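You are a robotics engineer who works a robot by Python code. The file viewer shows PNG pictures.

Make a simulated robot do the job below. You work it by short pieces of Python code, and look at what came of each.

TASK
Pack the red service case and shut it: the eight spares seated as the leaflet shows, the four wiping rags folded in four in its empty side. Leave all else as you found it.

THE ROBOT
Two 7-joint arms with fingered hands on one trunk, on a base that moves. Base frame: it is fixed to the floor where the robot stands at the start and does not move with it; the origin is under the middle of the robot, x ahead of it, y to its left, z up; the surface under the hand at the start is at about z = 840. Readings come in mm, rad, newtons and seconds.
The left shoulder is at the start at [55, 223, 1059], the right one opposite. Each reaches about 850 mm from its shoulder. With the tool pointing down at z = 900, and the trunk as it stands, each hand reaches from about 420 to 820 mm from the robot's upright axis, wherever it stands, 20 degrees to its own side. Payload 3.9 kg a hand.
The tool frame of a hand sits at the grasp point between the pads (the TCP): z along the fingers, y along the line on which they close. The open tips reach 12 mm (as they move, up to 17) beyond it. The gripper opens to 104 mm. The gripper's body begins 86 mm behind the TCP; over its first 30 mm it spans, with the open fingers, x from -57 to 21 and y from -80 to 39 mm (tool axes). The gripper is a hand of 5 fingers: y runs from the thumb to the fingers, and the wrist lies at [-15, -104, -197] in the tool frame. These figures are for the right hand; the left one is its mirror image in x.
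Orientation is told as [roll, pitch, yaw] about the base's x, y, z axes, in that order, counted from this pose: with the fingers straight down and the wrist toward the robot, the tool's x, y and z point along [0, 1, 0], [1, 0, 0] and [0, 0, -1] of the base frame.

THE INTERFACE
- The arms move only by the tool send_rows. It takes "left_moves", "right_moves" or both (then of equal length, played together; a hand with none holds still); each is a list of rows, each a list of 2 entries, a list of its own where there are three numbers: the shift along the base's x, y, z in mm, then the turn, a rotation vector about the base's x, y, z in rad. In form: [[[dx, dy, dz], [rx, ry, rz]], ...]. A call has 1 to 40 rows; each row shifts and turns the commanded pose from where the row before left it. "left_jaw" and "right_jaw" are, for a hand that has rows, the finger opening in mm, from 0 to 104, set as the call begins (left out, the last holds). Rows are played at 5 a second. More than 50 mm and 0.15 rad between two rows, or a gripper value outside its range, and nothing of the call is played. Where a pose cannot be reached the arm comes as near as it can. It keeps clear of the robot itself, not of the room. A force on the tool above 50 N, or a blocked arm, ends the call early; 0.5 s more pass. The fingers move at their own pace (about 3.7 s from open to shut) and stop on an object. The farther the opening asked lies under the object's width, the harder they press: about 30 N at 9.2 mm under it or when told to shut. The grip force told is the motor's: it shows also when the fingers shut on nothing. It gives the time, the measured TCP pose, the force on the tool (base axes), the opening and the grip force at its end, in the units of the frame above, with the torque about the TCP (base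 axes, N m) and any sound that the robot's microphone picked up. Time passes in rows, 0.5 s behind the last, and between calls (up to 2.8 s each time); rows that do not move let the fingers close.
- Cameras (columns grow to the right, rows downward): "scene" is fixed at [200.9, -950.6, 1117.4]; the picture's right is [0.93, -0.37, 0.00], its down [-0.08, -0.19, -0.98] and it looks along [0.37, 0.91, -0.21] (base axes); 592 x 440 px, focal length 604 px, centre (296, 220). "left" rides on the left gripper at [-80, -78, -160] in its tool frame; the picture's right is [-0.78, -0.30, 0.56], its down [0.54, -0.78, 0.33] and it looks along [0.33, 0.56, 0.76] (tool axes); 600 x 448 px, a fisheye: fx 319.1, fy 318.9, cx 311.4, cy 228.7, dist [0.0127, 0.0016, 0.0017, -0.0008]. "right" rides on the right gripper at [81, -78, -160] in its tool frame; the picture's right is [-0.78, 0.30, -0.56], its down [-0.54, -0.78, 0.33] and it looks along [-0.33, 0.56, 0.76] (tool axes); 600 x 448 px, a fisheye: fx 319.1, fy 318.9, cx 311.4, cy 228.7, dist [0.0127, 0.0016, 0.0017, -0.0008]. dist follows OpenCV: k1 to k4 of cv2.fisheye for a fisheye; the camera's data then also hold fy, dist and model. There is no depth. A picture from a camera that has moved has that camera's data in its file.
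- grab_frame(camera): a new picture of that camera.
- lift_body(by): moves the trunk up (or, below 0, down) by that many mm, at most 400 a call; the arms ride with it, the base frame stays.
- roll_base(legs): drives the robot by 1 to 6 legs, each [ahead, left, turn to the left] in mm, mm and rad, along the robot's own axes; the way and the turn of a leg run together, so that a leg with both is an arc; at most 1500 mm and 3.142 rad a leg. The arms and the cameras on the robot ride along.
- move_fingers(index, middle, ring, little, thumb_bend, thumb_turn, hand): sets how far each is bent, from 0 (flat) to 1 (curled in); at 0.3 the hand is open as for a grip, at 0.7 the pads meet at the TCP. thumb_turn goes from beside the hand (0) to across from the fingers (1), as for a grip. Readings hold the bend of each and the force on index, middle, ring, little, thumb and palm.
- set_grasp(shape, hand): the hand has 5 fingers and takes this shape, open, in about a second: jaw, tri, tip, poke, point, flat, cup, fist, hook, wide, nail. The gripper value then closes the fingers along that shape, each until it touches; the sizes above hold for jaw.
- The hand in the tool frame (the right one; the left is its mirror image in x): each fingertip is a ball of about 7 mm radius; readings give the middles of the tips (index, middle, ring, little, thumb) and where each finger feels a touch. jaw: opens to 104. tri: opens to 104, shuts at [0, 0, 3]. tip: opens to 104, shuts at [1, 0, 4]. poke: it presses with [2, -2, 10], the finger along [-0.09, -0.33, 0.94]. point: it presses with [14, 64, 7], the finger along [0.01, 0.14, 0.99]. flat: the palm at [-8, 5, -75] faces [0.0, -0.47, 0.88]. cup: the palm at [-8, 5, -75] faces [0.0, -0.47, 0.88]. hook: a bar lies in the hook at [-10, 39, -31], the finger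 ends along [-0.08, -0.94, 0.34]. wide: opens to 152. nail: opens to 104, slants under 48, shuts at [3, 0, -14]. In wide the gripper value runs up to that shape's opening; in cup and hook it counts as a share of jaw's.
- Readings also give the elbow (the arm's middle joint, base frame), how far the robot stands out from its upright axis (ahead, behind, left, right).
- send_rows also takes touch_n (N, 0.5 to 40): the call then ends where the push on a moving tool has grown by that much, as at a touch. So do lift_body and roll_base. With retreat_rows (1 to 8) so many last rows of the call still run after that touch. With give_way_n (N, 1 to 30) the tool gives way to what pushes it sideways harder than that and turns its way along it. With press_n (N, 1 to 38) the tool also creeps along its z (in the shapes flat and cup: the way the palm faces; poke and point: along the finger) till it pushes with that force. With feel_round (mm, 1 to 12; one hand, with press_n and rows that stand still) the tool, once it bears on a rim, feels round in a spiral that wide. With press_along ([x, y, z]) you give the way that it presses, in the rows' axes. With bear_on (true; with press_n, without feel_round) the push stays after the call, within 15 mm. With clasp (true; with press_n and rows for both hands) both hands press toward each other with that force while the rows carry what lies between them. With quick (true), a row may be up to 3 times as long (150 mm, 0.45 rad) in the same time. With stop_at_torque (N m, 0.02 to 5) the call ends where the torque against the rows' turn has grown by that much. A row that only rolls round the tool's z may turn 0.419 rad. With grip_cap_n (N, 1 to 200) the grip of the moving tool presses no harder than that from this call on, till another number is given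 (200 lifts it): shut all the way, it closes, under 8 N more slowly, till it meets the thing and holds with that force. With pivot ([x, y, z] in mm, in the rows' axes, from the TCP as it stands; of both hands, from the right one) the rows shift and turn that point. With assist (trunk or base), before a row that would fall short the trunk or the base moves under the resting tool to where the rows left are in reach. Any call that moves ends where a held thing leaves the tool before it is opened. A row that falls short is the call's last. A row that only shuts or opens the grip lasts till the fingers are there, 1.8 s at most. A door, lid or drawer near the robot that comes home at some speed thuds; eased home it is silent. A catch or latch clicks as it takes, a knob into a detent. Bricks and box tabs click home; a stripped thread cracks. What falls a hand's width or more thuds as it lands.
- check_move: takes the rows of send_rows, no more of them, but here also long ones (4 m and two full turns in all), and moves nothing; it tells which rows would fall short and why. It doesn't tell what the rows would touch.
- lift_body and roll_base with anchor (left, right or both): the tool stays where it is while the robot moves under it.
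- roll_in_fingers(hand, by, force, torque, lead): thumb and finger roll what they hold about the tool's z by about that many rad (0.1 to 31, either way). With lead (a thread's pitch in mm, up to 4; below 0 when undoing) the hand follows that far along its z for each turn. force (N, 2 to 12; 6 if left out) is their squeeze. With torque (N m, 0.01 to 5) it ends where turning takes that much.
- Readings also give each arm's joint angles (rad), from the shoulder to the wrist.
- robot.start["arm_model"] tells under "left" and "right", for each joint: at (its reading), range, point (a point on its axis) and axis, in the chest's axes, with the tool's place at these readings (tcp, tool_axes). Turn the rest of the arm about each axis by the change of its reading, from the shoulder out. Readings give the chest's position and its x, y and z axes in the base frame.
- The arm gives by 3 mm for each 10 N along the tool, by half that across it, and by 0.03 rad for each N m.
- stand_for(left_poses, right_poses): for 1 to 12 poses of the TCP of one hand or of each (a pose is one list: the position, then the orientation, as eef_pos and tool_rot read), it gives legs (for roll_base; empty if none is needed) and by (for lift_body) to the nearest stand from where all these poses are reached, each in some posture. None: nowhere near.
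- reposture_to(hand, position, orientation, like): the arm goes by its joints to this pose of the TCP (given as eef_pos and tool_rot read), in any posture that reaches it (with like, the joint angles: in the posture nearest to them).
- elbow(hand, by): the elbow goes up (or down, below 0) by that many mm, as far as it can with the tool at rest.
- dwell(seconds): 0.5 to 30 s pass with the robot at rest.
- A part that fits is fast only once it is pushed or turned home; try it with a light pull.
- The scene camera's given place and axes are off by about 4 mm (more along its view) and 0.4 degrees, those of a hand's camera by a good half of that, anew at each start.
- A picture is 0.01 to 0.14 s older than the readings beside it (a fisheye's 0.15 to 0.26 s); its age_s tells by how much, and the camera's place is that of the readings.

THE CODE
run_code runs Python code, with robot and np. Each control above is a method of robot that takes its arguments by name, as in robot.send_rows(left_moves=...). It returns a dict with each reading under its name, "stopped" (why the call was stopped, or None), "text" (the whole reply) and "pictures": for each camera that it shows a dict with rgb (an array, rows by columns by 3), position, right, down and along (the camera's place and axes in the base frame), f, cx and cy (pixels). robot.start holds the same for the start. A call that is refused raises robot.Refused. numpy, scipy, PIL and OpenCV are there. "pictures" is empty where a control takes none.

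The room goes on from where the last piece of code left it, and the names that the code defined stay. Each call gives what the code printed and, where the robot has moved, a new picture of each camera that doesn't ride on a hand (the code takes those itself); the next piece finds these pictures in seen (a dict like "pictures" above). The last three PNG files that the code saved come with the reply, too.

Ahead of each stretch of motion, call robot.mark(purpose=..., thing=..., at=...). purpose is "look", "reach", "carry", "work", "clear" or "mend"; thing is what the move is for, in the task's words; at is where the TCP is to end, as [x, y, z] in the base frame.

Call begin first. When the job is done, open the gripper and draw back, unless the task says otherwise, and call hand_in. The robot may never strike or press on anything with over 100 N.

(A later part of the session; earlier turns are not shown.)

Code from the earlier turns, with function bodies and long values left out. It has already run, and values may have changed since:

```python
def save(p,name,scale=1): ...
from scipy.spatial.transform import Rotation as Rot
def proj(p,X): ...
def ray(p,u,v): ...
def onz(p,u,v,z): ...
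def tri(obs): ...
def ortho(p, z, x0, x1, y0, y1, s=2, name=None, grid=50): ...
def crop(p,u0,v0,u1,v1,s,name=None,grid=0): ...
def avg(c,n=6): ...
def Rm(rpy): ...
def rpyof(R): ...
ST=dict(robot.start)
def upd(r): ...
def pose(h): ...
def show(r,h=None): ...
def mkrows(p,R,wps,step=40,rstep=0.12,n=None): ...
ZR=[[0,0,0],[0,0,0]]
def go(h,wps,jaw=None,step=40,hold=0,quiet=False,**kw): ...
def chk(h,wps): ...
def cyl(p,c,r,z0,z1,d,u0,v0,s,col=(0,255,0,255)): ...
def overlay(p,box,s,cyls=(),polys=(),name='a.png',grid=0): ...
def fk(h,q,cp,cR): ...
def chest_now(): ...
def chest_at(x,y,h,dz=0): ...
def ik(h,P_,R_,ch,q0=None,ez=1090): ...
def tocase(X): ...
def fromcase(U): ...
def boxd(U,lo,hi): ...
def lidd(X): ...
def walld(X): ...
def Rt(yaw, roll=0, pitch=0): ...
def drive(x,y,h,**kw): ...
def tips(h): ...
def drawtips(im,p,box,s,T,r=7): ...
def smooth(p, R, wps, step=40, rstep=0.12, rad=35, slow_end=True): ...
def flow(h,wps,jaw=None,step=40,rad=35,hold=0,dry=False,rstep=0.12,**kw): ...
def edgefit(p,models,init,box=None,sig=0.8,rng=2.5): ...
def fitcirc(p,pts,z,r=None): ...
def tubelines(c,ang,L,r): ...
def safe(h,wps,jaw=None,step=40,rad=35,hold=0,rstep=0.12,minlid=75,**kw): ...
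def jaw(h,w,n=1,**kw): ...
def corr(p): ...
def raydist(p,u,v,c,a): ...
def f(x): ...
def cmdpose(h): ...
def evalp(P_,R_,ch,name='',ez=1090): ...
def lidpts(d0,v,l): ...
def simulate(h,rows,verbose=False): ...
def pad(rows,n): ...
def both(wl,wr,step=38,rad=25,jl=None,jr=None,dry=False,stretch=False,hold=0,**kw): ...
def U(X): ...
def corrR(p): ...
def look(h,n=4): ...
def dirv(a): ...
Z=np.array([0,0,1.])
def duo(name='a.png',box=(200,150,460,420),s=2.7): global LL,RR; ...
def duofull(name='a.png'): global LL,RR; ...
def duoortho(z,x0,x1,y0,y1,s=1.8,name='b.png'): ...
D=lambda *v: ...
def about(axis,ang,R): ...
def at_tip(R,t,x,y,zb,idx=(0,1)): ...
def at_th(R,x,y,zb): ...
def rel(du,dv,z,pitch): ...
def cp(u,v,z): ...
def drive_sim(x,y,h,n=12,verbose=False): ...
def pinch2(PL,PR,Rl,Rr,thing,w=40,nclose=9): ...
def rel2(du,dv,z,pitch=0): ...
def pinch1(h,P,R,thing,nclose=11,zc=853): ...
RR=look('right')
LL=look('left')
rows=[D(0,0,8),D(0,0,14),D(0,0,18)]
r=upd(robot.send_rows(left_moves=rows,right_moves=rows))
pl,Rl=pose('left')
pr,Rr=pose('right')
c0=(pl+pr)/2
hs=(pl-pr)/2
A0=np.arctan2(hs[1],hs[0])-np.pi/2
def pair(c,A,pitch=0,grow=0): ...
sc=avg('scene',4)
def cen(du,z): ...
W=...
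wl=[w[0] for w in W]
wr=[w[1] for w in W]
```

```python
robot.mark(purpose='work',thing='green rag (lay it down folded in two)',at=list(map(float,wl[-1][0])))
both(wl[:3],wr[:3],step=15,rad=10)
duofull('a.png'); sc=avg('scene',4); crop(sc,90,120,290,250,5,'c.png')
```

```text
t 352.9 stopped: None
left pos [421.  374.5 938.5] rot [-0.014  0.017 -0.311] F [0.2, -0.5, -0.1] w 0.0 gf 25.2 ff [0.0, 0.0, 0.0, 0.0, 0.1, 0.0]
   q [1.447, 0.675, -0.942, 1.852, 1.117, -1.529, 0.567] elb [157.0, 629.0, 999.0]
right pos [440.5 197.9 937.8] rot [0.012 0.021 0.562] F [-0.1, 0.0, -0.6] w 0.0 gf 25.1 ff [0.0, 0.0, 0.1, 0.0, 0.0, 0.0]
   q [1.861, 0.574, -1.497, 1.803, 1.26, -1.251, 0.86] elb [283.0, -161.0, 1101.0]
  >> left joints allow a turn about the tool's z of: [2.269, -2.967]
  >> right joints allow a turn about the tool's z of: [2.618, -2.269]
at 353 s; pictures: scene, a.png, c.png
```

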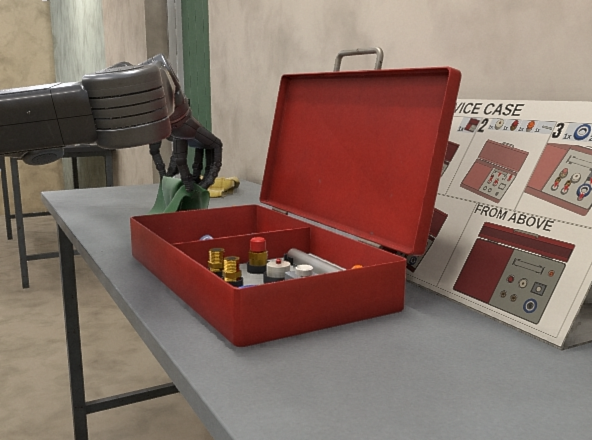

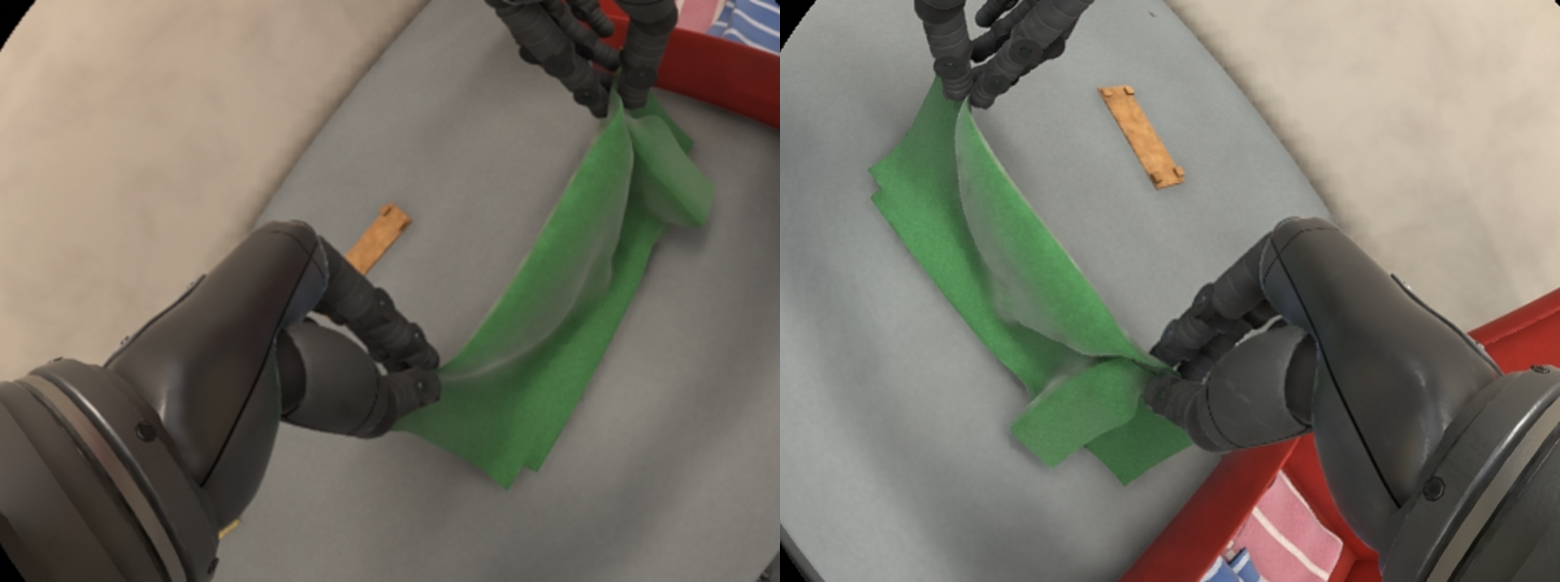

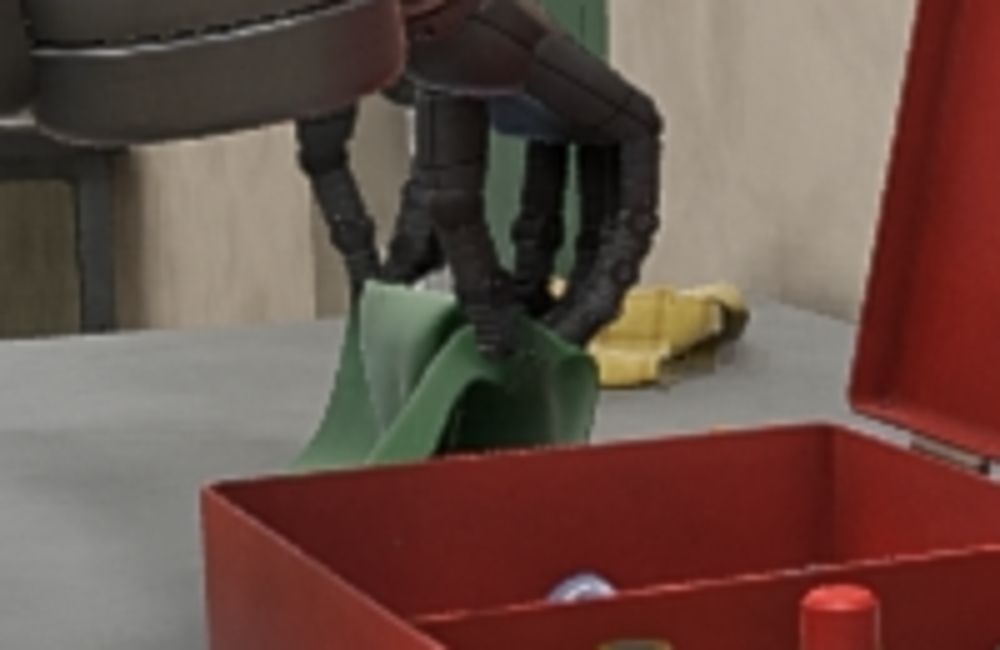

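```python
both(wl[3:],wr[3:],step=15,rad=10)
robot.mark(purpose='clear',thing='green rag',at=list(map(float,pose('left')[0]+[-40,0,75])))
rows=[D(2,0,0),D(3,0,1),D(3,0,1),D(2,0,3),D(1,0,8),D(-3,0,16),D(-10,0,20),D(-16,0,16),D(-18,0,10),ZR]
r=upd(robot.send_rows(left_moves=rows,right_moves=rows,left_jaw=44,right_jaw=44)); show(r)
duofull('a.png'); duoortho(848,300,580,100,480,s=1.9,name='b.png')
```

```text
t 355.2 stopped: None
left pos [495.2 384.8 868.2] rot [-0.049  0.101 -0.307] F [0.3, -0.7, -0.3] w 0.0 gf 25.1 ff [0.1, 0.1, 0.0, 0.0, 0.0, 0.0]
   q [1.401, 0.538, -0.998, 1.463, 1.086, -1.393, 0.354] elb [181.0, 593.0, 979.0]
right pos [514.9 208.7 867.8] rot [0.049 0.112 0.574] F [0.1, 0.8, -0.1] w 0.0 gf 24.6 ff [0.0, 0.0, 0.1, 0.1, 0.0, 0.1]
   q [1.723, 0.433, -1.513, 1.4, 1.312, -1.143, 0.586] elb [300.0, -116.0, 1061.0]
  >> left joints allow a turn about the tool's z of: [1.396, -2.269]
  >> right joints allow a turn about the tool's z of: [1.92, -1.396]
t 357.8 stopped: None
left pos [459.5 384.6 942.5] rot [-0.049  0.101 -0.307] F [0.4, -0.5, -0.5] w 43.5 gf 0.0 ff [0.0, 0.0, 0.0, 0.1, 0.0, 0.0]
   q [1.513, 0.588, -0.956, 1.599, 1.18, -1.55, 0.442] elb [179.0, 607.0, 1011.0]
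right pos [479.4 208.8 943.1] rot [0.049 0.112 0.573] F [0.1, 0.3, -0.6] w 44.2 gf 0.0 ff [0.0, 0.0, 0.0, 0.0, 0.0, 0.1]
   q [1.854, 0.468, -1.466, 1.527, 1.391, -1.279, 0.668] elb [295.0, -128.0, 1100.0]
  >> left joints allow a turn about the tool's z of: [1.571, -2.443]
  >> right joints allow a turn about the tool's z of: [2.094, -1.571]
at 358 s; pictures: scene, a.png, b.png
```

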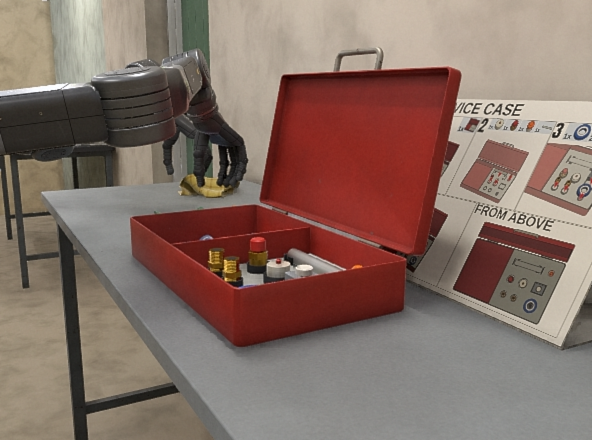

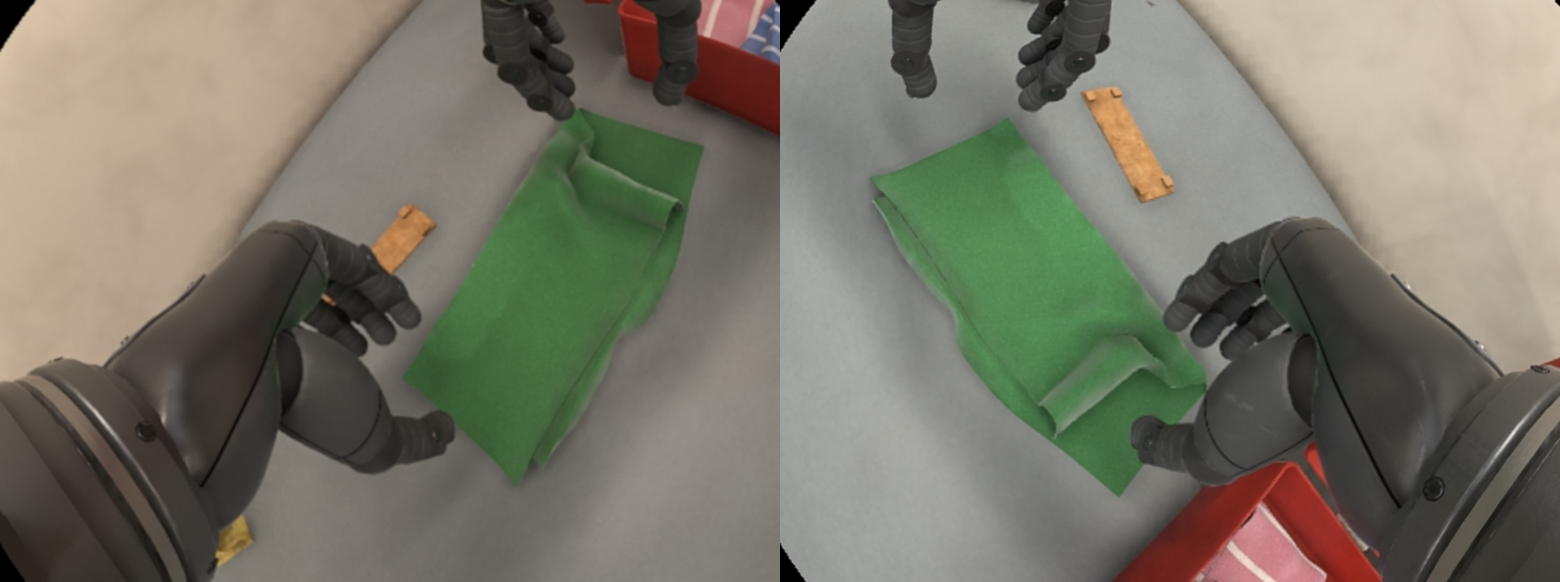

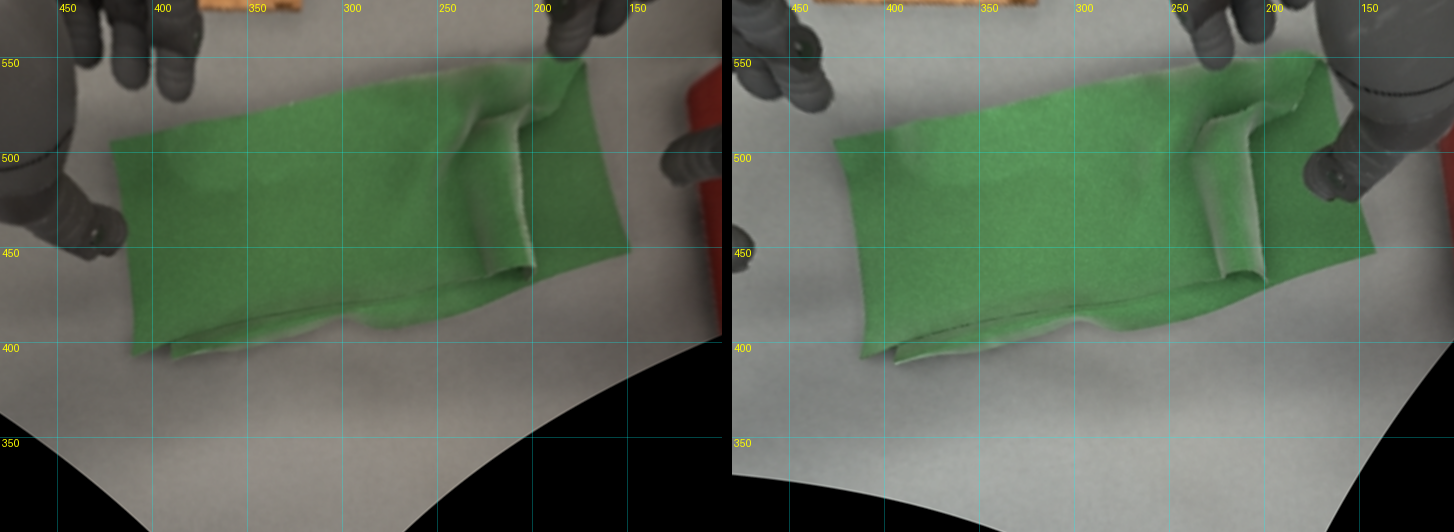

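```python
crop(LL,300,70,560,390,3.3,'a.png',grid=20); crop(RR,60,80,340,400,3.3,'b.png',grid=20)
```

```text
at 358 s; pictures: a.png, b.png
```

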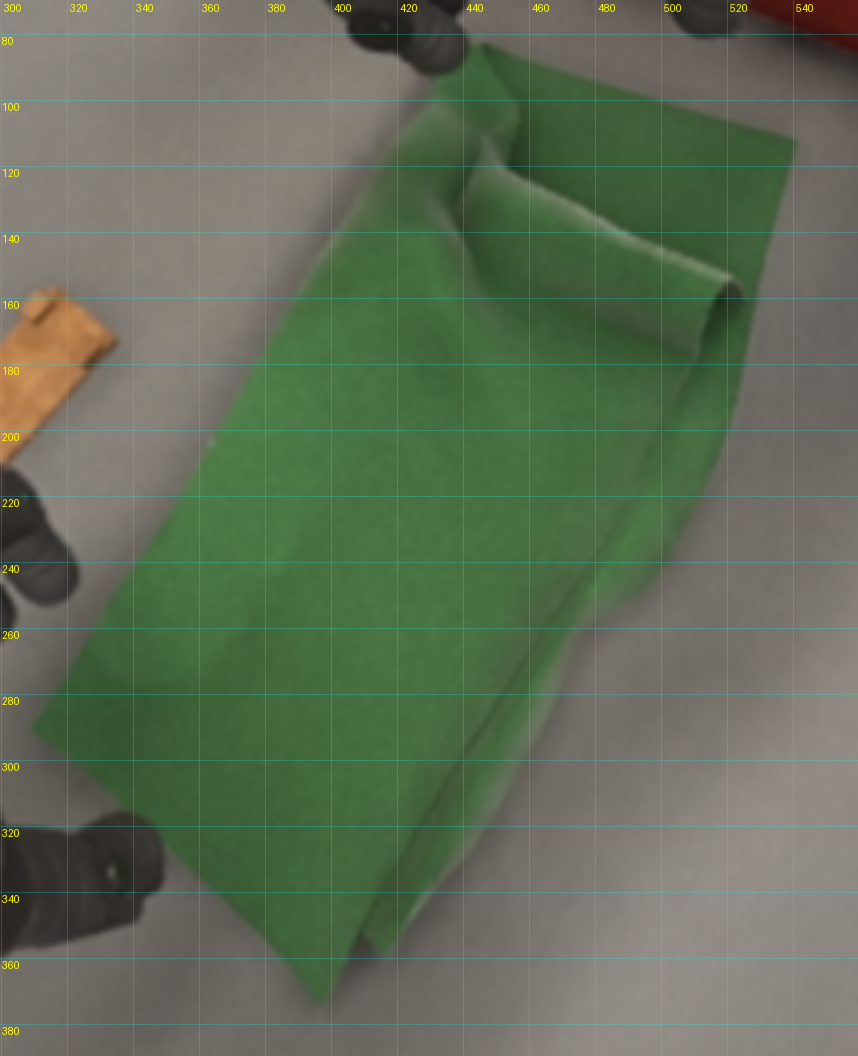

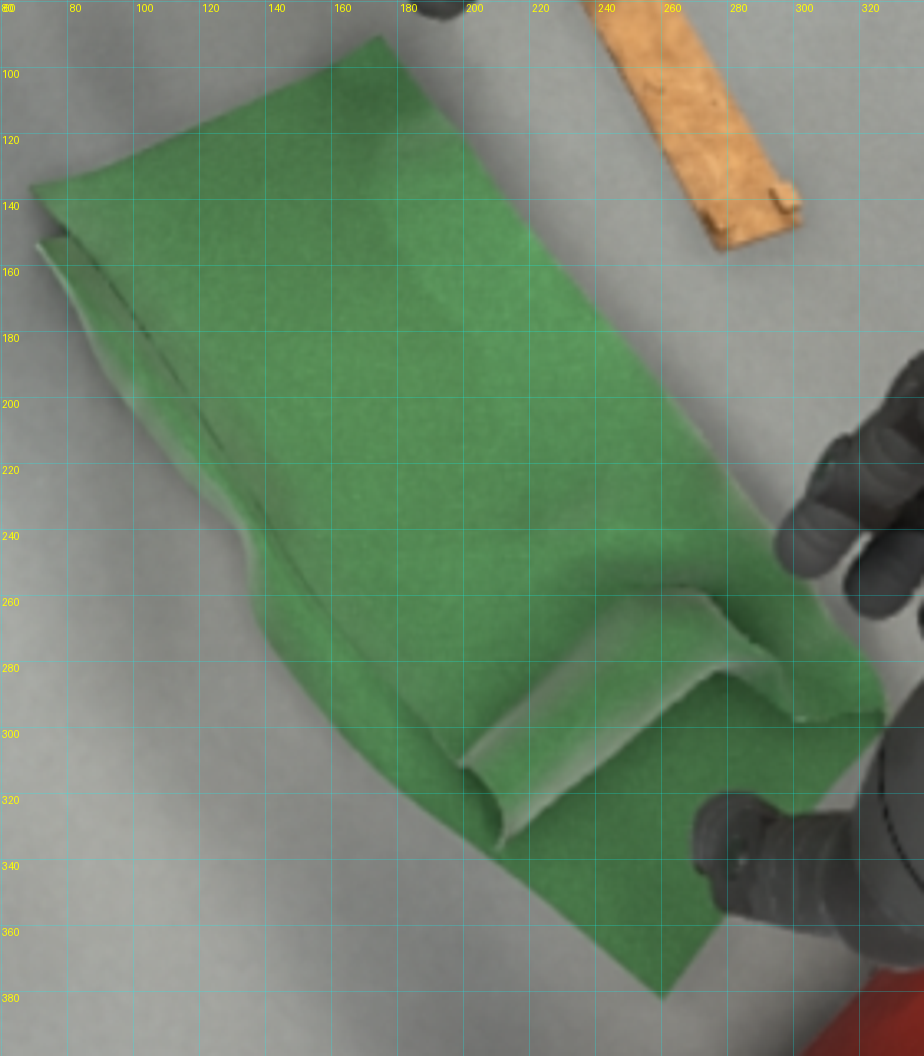

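```python
C=np.array([476,295,0.]); Rp=Rt(0.164+np.pi/2)
wr=[(np.array([476,245,945.]),Rt(1.15)),(C+[0,0,900],Rp)]
wl=[(np.array([450,540,975.]),Rt(-0.25)),(np.array([450,700,985.]),Rt(-0.1))]
both(wl,wr,step=30,rad=20,dry=True,stretch=True)
```

```text
11 rows ok
sim gaps: arm-lid 371 cam-lid 314 hand-lid 275 wall 265; end elbow [  84.  694. 1036.] [ 1.54  0.98 -0.79  1.2   1.3  -1.46 -0.13]
sim gaps: arm-lid 79 cam-lid 176 hand-lid 73 wall 277; end elbow [ 311.  -30. 1042.] [ 1.66  0.17 -1.27  0.99  1.82 -1.32 -0.83]
at 358 s; pictures: scene
```

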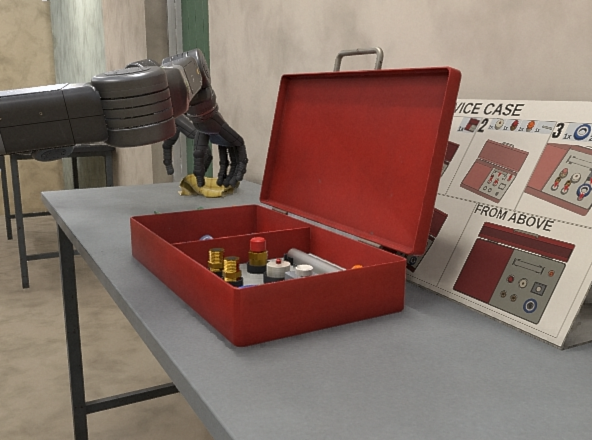

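```python
robot.mark(purpose='reach',thing='green rag (middle, for the second fold)',at=list(map(float,C+[0,0,853])))
both(wl,wr,step=30,rad=20,jr=54,stretch=True)
assert ST['right_elbow'][2]>1025
pinch1('right',C,Rp,'green rag (pinch both layers at the middle)',nclose=12)
print(ST['right_fingertips'])
duofull('a.png')
```

```text
t 360.7 stopped: None
left pos [449.1 700.7 986.3] rot [-0.004  0.003 -0.105] F [0.2, -0.4, -0.2] w 43.5 gf 0.0 ff [0.1, 0.0, 0.0, 0.0, 0.0, 0.0]
   q [1.538, 0.979, -0.78, 1.199, 1.297, -1.47, -0.136] elb [83.0, 692.0, 1038.0]
right pos [474.9 295.6 900.1] rot [ 0.007 -0.004  1.738] F [-0.1, -0.1, -0.4] w 53.5 gf 0.1 ff [0.0, 0.0, 0.0, 0.0, 0.1, 0.0]
   q [1.66, 0.169, -1.281, 0.988, 1.836, -1.319, -0.834] elb [309.0, -32.0, 1045.0]
  >> left joints allow a turn about the tool's z of: [0.873, -2.269]
  >> right joints allow a turn about the tool's z of: [2.967, -0.524]
t 361.7 stopped: None
right pos [476.4 295.6 863.8] rot [-0.002  0.003  1.737] F [0.0, 0.2, -0.3] w 53.5 gf 0.1 ff [0.1, 0.0, 0.1, 0.0, 0.0, 0.0]
   q [1.599, 0.173, -1.292, 0.998, 1.798, -1.274, -0.859] elb [308.0, -33.0, 1025.0]
  >> right joints allow a turn about the tool's z of: [2.967, -0.524]
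t 362.9 stopped: None
right pos [476.4 295.9 853. ] rot [-0.005 -0.002  1.73 ] F [-0.3, -0.1, 5.9] w 53.8 gf 0.1 ff [0.0, 0.1, 0.0, 0.0, 0.0, 0.0]
   q [1.576, 0.175, -1.292, 1.002, 1.784, -1.253, -0.86] elb [307.0, -34.0, 1018.0]
  >> right joints allow a turn about the tool's z of: [2.967, -0.524]
t 367.7 stopped: None
right pos [476.5 295.7 853.6] rot [-0.005  0.     1.728] F [0.7, 0.0, 5.0] w 0.0 gf 25.0 ff [0.0, 0.0, 0.1, 0.0, 0.1, 0.0]
   q [1.576, 0.178, -1.29, 1.007, 1.78, -1.255, -0.855] elb [307.0, -35.0, 1018.0]
  >> right joints allow a turn about the tool's z of: [2.967, -0.524]
[[6.7, 2.7, 4.6], [-12.4, 3.3, 3.8], [-29.1, -0.1, -0.8], [-43.3, 1.1, -12.3], [0.2, -9.7, 3.0]]
at 368 s; pictures: scene, a.png
```

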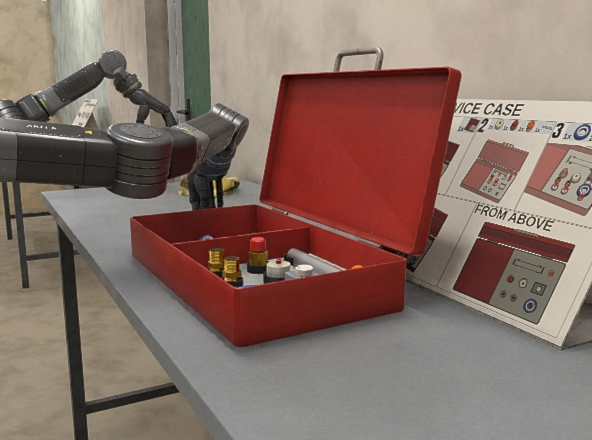

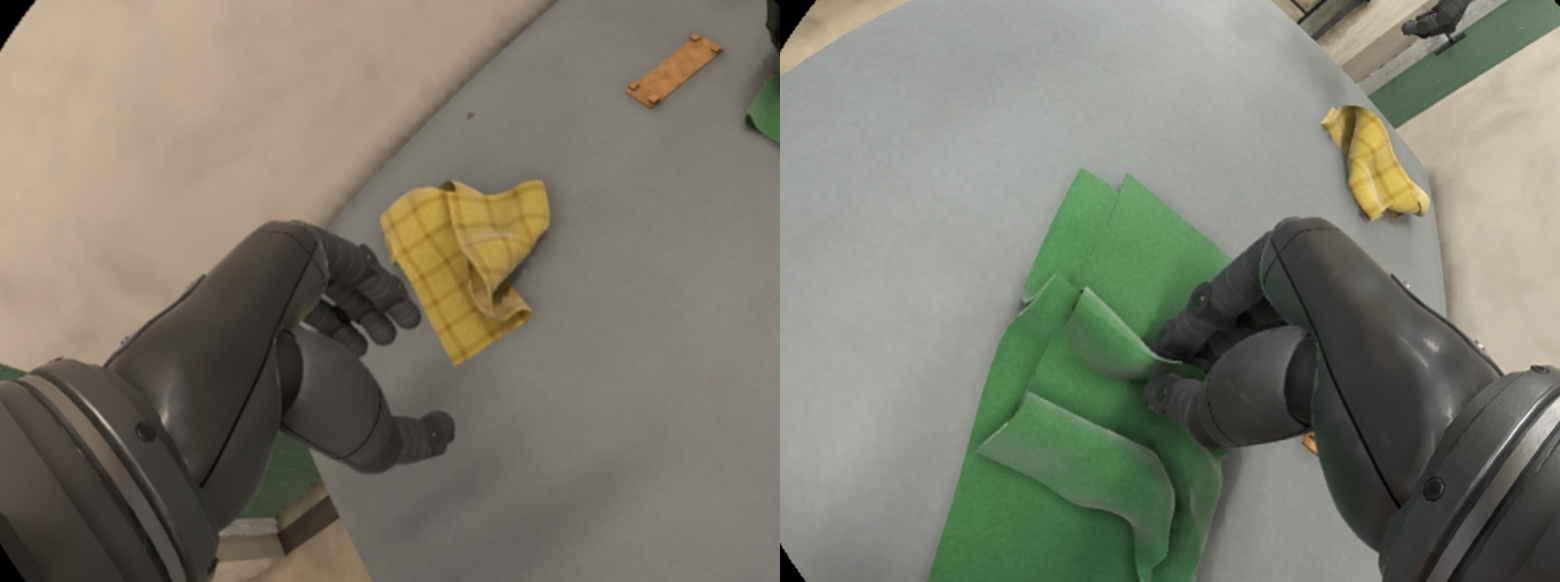

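```python
p,R=pose('right'); Rc2=Rt(0.135+np.pi/2)
wps=[(p+[0,0,30],R),(p+[-5,-3,155],R),(cp(-100,95,1025),Rc2)]
flow('right',wps,step=22,rad=25,dry=True)
robot.mark(purpose='carry',thing='green rag, folded in four',at=list(map(float,cp(-78,-125,885))))
safe('right',wps,step=22,rad=25,minlid=40)
duofull('a.png'); sc=avg('scene',4); crop(sc,130,100,310,260,5,'c.png')
```

```text
sim gaps: arm-lid 75 cam-lid 171 hand-lid 69 wall 277; end elbow [ 296. -126. 1092.] [ 1.8   0.47 -1.16  1.3   1.94 -1.52 -0.66]
13 every row is in reach
t 370.7 stopped: None
right pos [ 438.1  187.  1021.8] rot [-0.003 -0.004  1.709] F [0.2, 0.0, -0.5] w 0.0 gf 24.7 ff [0.0, 0.1, 0.1, 0.0, 0.2, 0.1]
   q [1.794, 0.473, -1.152, 1.321, 1.93, -1.511, -0.649] elb [295.0, -131.0, 1089.0]
  >> right joints allow a turn about the tool's z of: [3.491, -0.873]
at 372 s; pictures: scene, a.png, c.png
```

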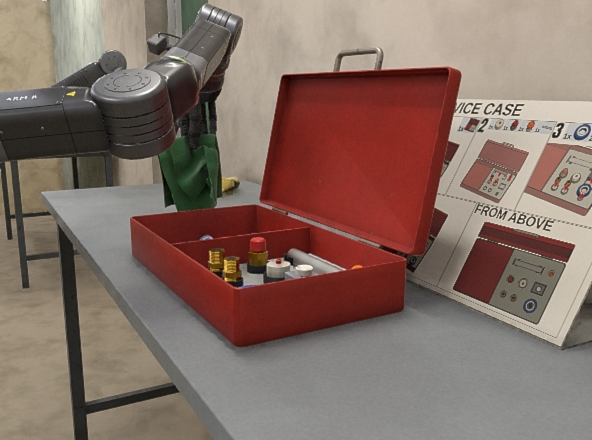

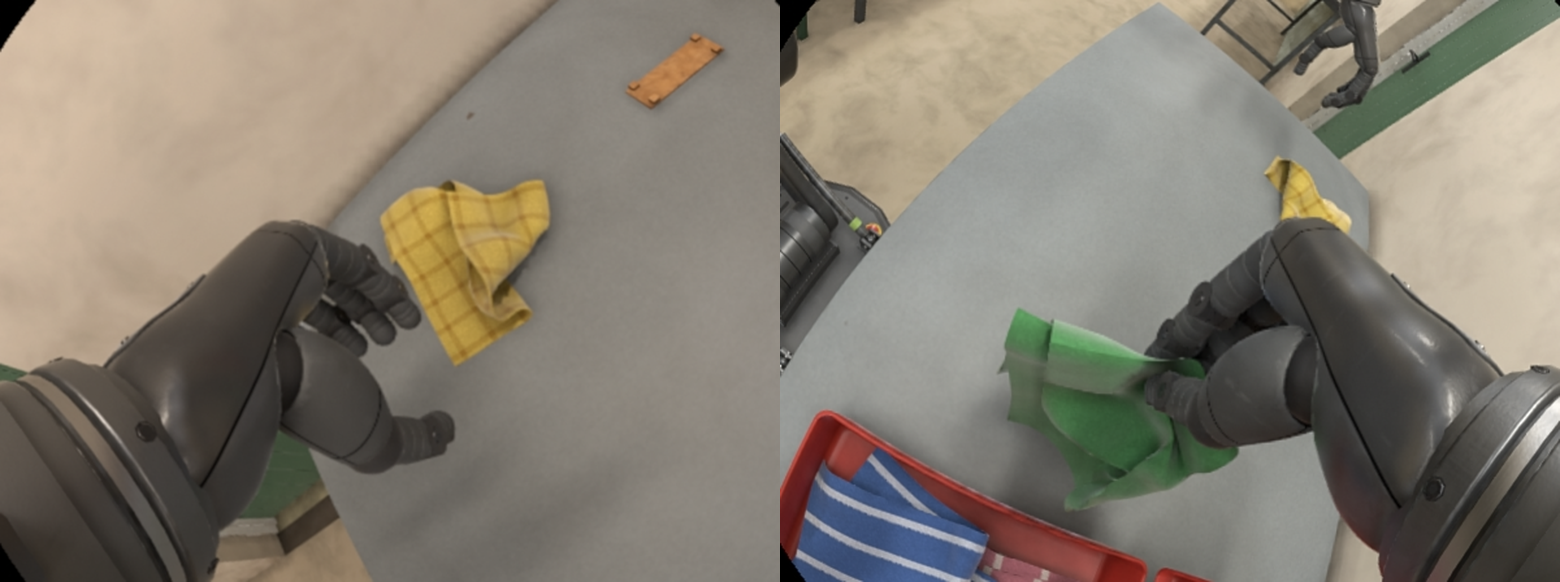

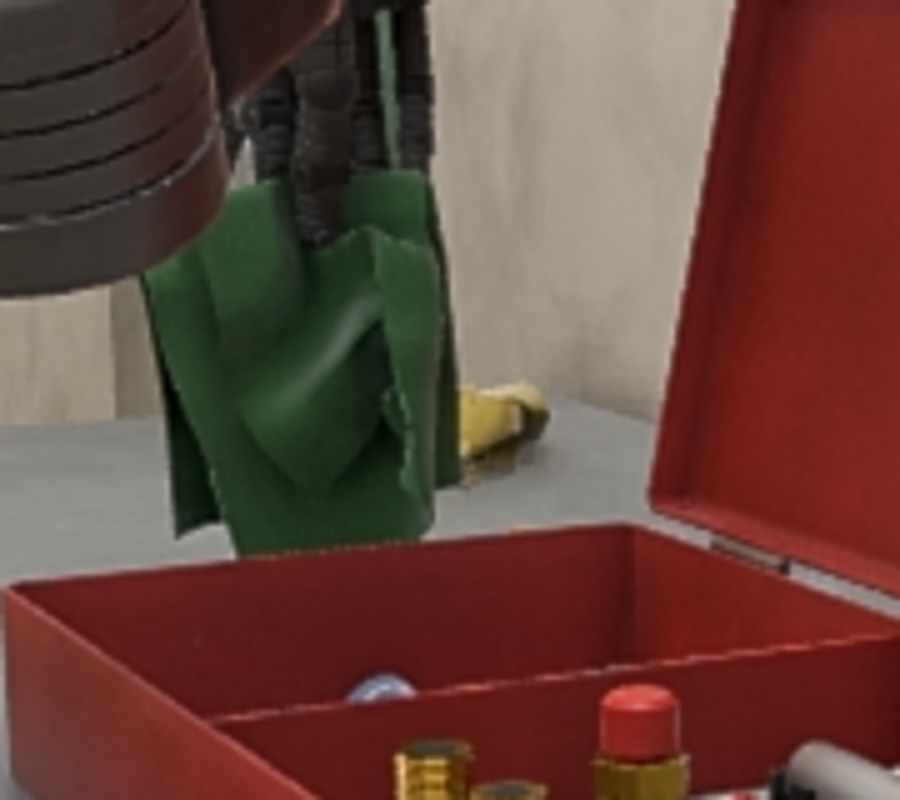

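```python
RR=look('right',8); crop(RR,150,220,370,410,5,'a.png',grid=20)
sc=avg('scene',10); crop(sc,150,120,235,220,9,'c.png',grid=10)
```

```text
at 372 s; pictures: a.png, c.png
```

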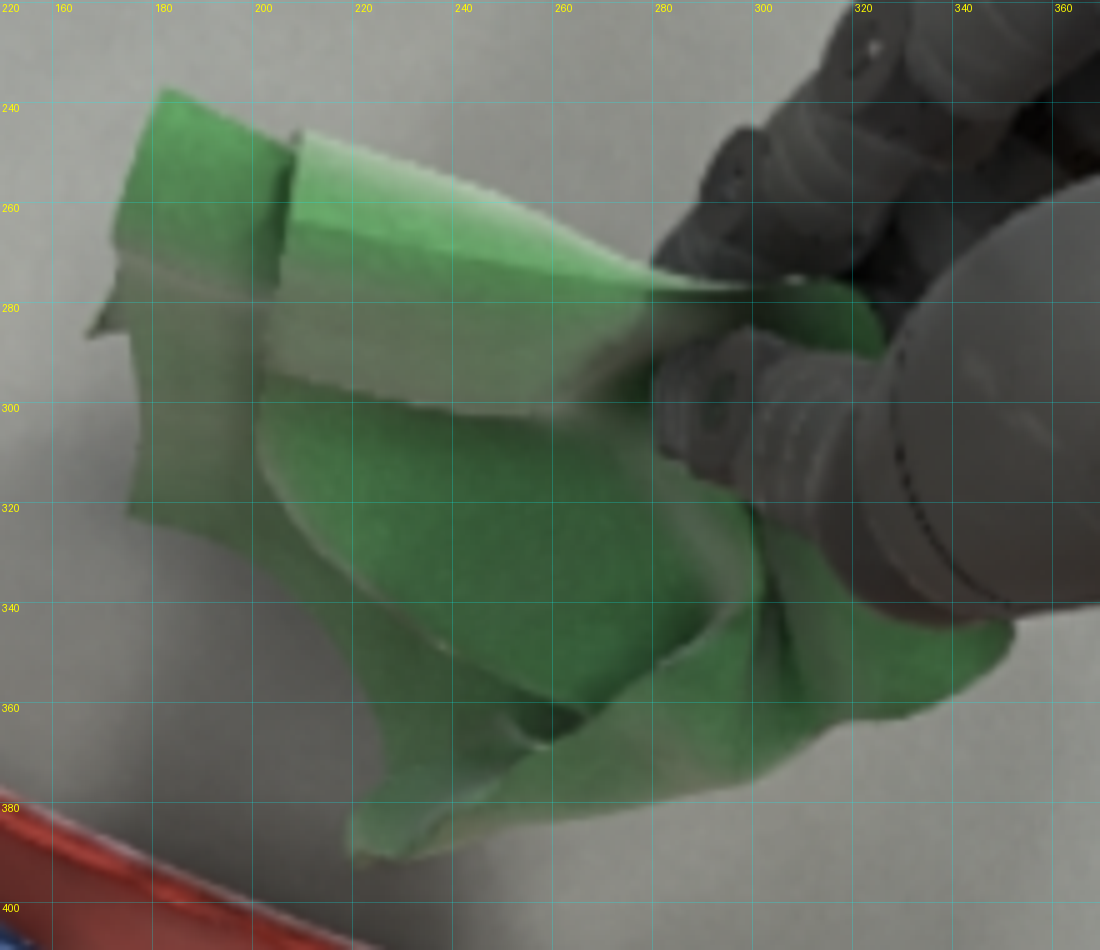

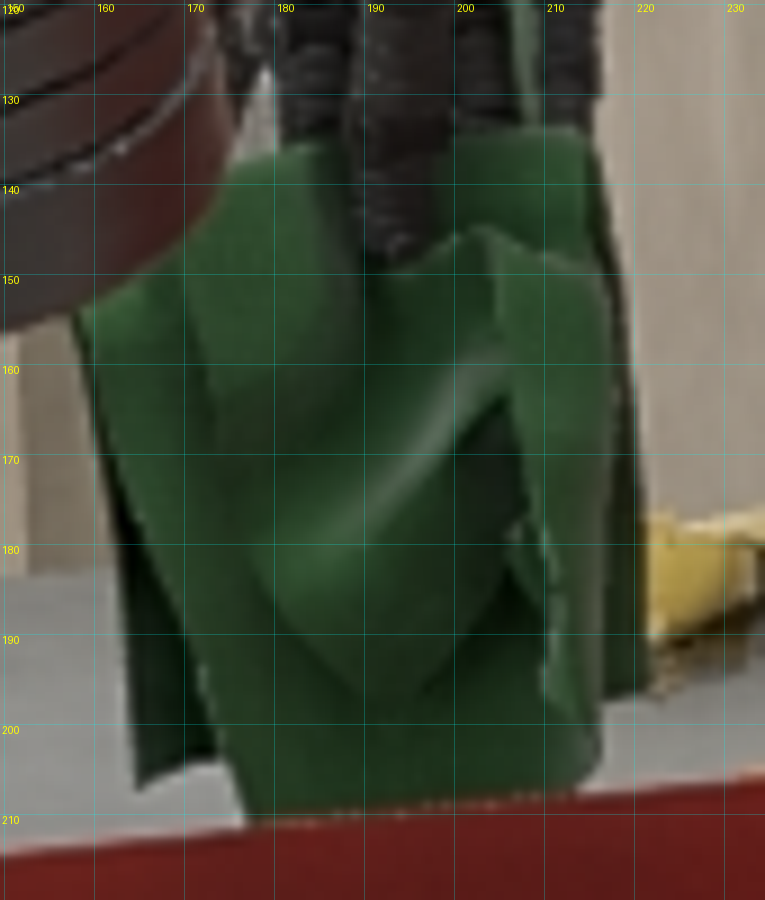

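```python
Rq=Rt(0.08+np.pi/2)
wps=[(np.array([400,205,995.]),Rq),(np.array([392,250,962.]),Rq),(np.array([388,305,938.]),Rq),(np.array([385,350,902.]),Rq),(np.array([383,385,872.]),Rq)]
flow('right',wps,step=16,rad=12,dry=True)
robot.mark(purpose='mend',thing='green rag (lay it down to undo the caught edge)',at=[383.,385.,872.])
safe('right',wps,step=16,rad=12)
rows=[D(0,2,0),D(0,3,1),D(0,3,1),D(0,3,3),D(0,2,8),D(0,-3,16),D(0,-14,22),D(0,-28,22),D(0,-36,16),D(0,-36,8),ZR]
r=upd(robot.send_rows(right_moves=rows,right_jaw=46)); show(r,'right')
duofull('a.png'); ortho(RR,850,250,520,180,460,3.2,'b.png')
```

```text
sim gaps: arm-lid 131 cam-lid 237 hand-lid 120 wall 343; end elbow [ 3.070e+02 -1.000e+00  1.026e+03] [ 1.61  0.08 -1.36  1.28  1.63 -1.12 -0.39]
17 every row is in reach
t 375.8 stopped: None
right pos [382.  385.7 871.4] rot [ 0.005 -0.002  1.655] F [0.2, 0.0, -0.1] w 0.0 gf 24.8 ff [0.0, 0.1, 0.0, 0.1, 0.1, 0.1]
   q [1.602, 0.082, -1.356, 1.283, 1.63, -1.124, -0.387] elb [306.0, -3.0, 1026.0]
  >> right joints allow a turn about the tool's z of: [2.443, -0.873]
t 378.6 stopped: None
right pos [381.4 281.6 969.4] rot [ 0.005 -0.002  1.655] F [0.0, 0.3, -0.7] w 46.2 gf 0.1 ff [0.1, 0.0, 0.1, 0.1, 0.0, 0.0]
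   q [1.737, 0.356, -1.239, 1.518, 1.789, -1.297, -0.354] elb [305.0, -93.0, 1069.0]
  >> right joints allow a turn about the tool's z of: [3.142, -1.396]
at 379 s; pictures: scene, a.png, b.png
```

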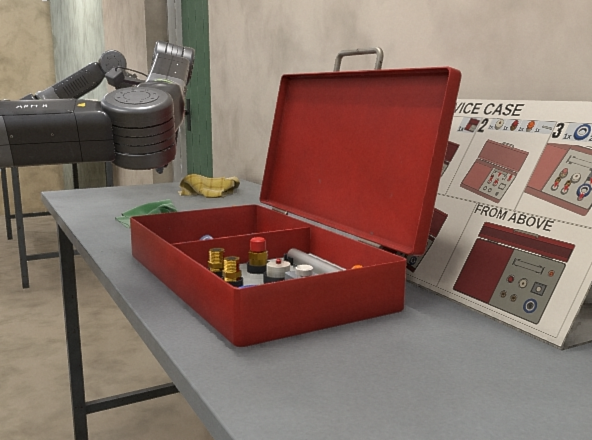

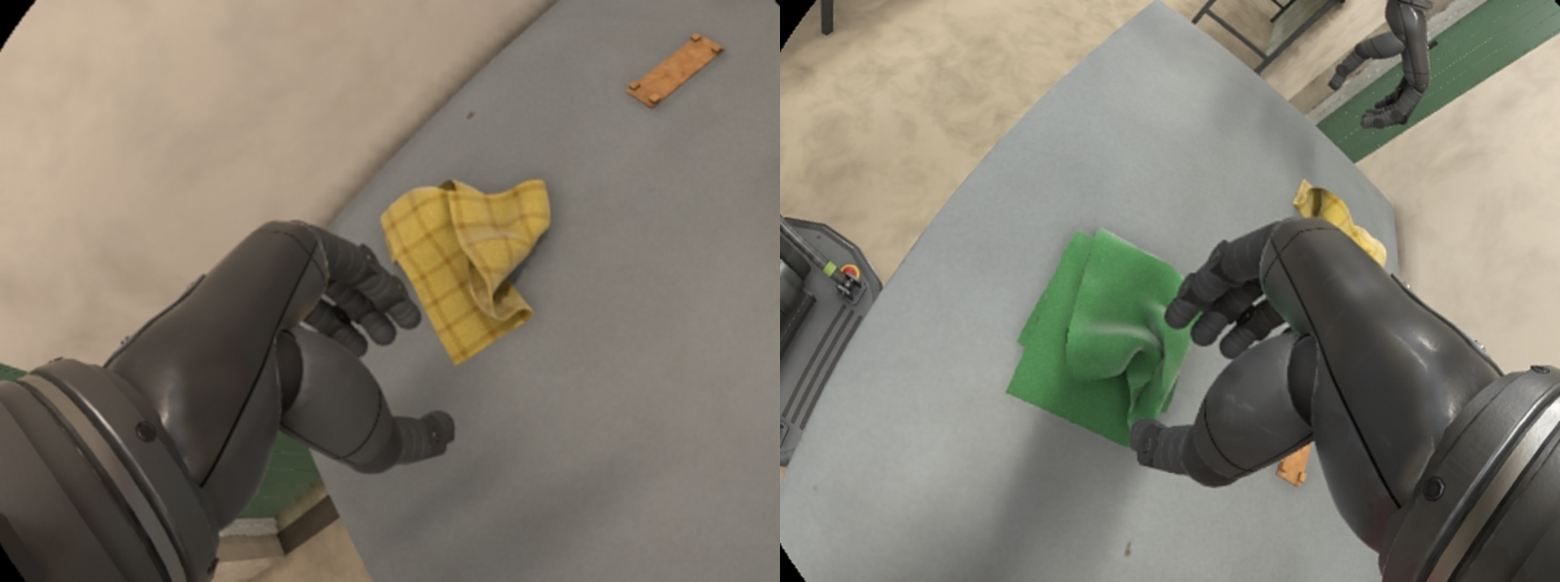

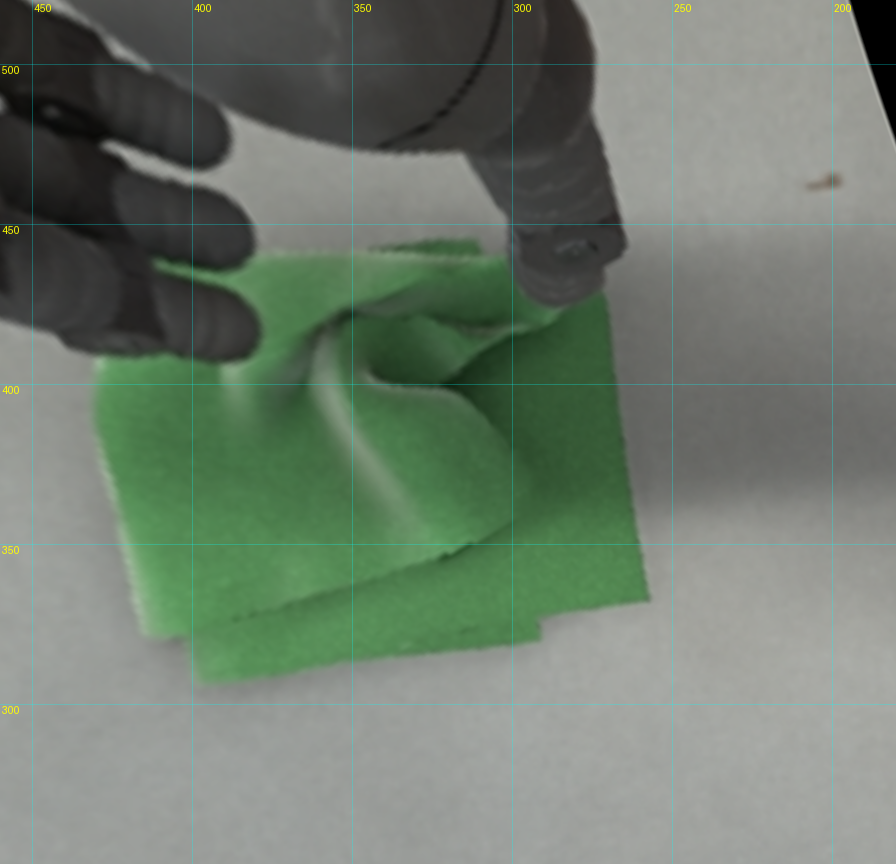

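```python
RR=look('right',8); crop(RR,165,165,335,355,6,'a.png',grid=10)
sc=avg('scene',10); crop(sc,105,190,195,230,11,'c.png',grid=10)
```

```text
at 379 s; pictures: a.png, c.png
```

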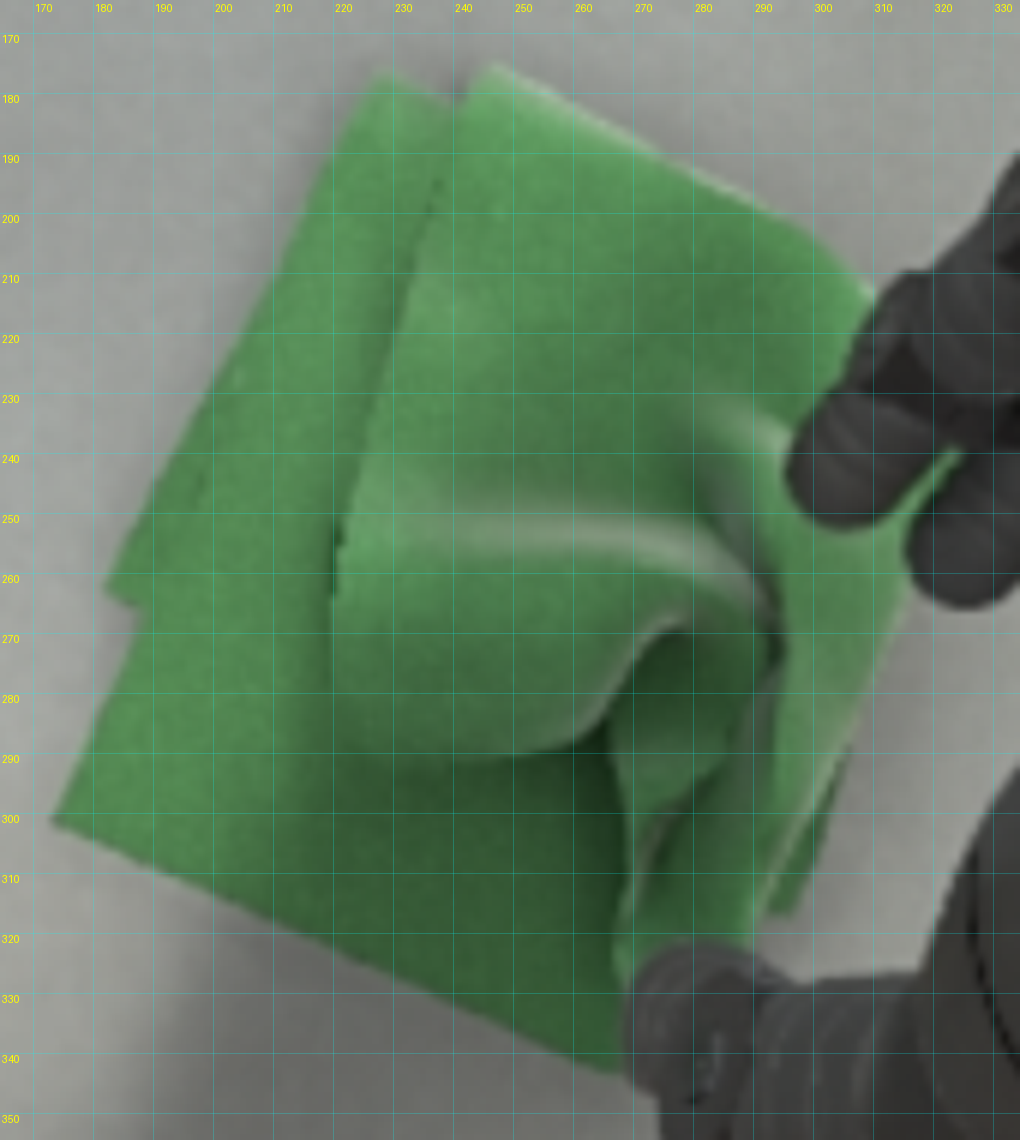

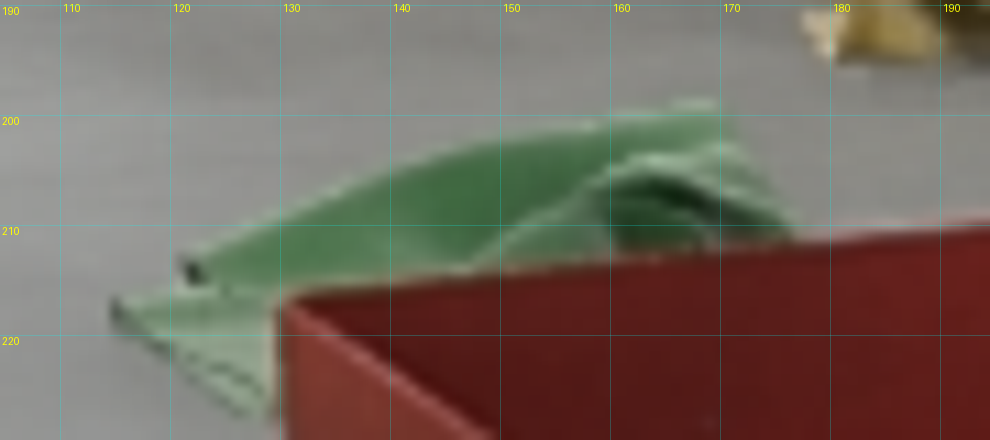

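```python
RRa=RR; sca=sc
wl=[(np.array([410,520,975.]),Rt(-0.7)),(np.array([378,335,945.]),Rt(-1.25))]
wr=[(np.array([380,210,975.]),Rt(1.0)),(np.array([372,165,975.]),Rt(0.55))]
both(wl,wr,step=34,rad=25,dry=True,stretch=True)
robot.mark(purpose='mend',thing='green rag (take its two corners to open it)',at=[378.,325.,872.])
both(wl,wr,step=34,rad=25,stretch=True,jl=50,hold=1)
duofull('a.png')
```

```text
12 rows ok
sim gaps: arm-lid 364 cam-lid 402 hand-lid 240 wall 276; end elbow [169. 617. 987.] [ 1.42  0.61 -0.86  1.72  1.61 -1.52 -0.36]
sim gaps: arm-lid 179 cam-lid 289 hand-lid 164 wall 380; end elbow [ 265. -196. 1102.] [ 1.87  0.7  -1.34  2.08  1.29 -1.43  0.98]
t 381.7 stopped: None
left pos [377.5 333.3 946. ] rot [ 0.002  0.003 -1.253] F [0.4, -0.6, 0.0] w 48.5 gf 0.2 ff [0.0, 0.0, 0.0, 0.0, 0.1, 0.1]
   q [1.412, 0.607, -0.843, 1.721, 1.609, -1.536, -0.358] elb [168.0, 613.0, 987.0]
right pos [371.8 164.4 974.8] rot [-0.002 -0.005  0.552] F [0.2, 0.2, -0.5] w 46.2 gf 0.1 ff [0.1, 0.0, 0.1, 0.0, 0.0, 0.1]
   q [1.88, 0.7, -1.356, 2.089, 1.286, -1.421, 0.99] elb [264.0, -198.0, 1105.0]
  >> left joints allow a turn about the tool's z of: [2.443, -3.665]
  >> right joints allow a turn about the tool's z of: [2.618, -3.491]
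at 382 s; pictures: scene, a.png
```

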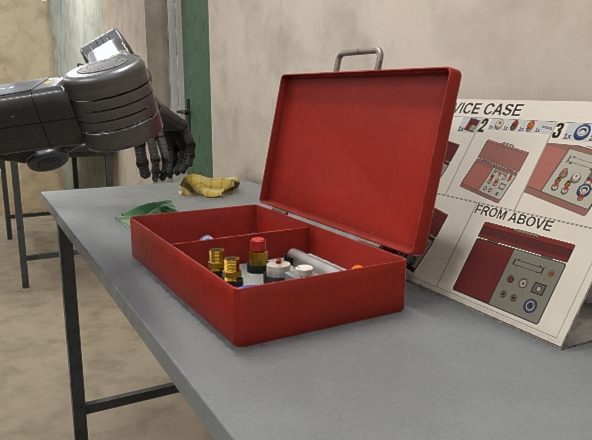

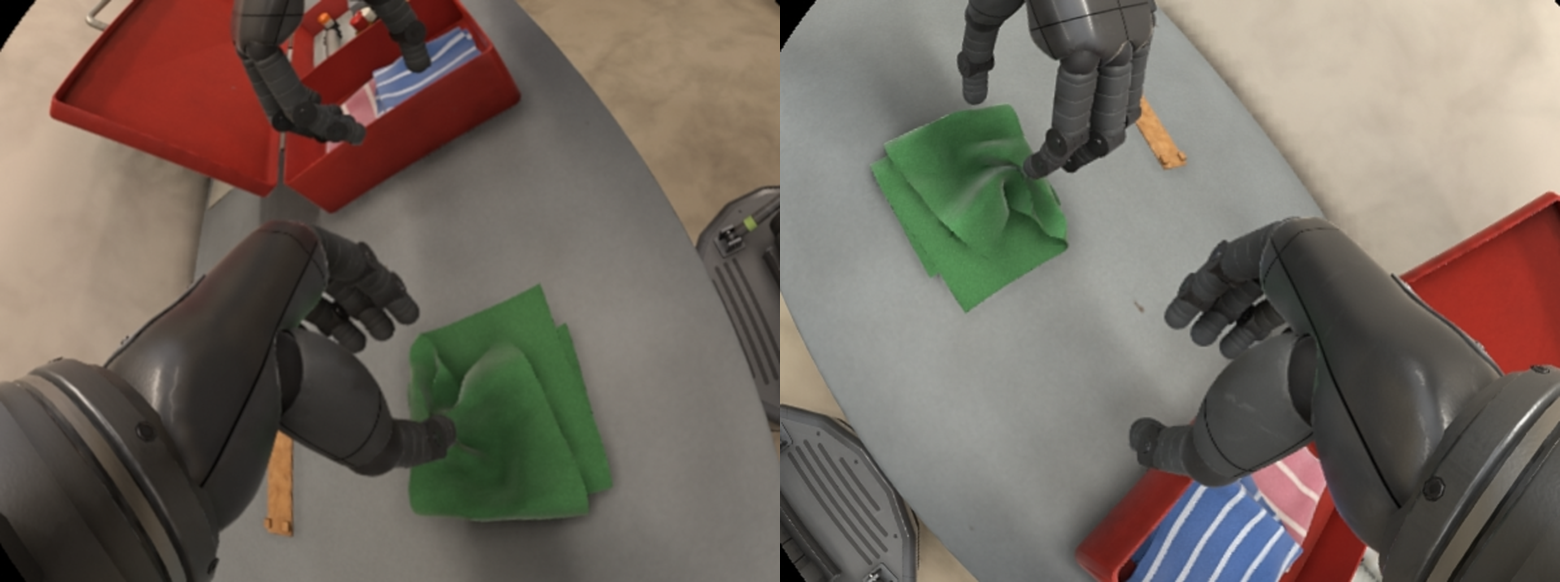

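```python
LL=look('left',8); RR=look('right',8)
crop(LL,300,205,485,410,5.5,'a.png',grid=10); crop(RR,60,70,235,250,6,'b.png',grid=10)
```

```text
at 382 s; pictures: a.png, b.png
```

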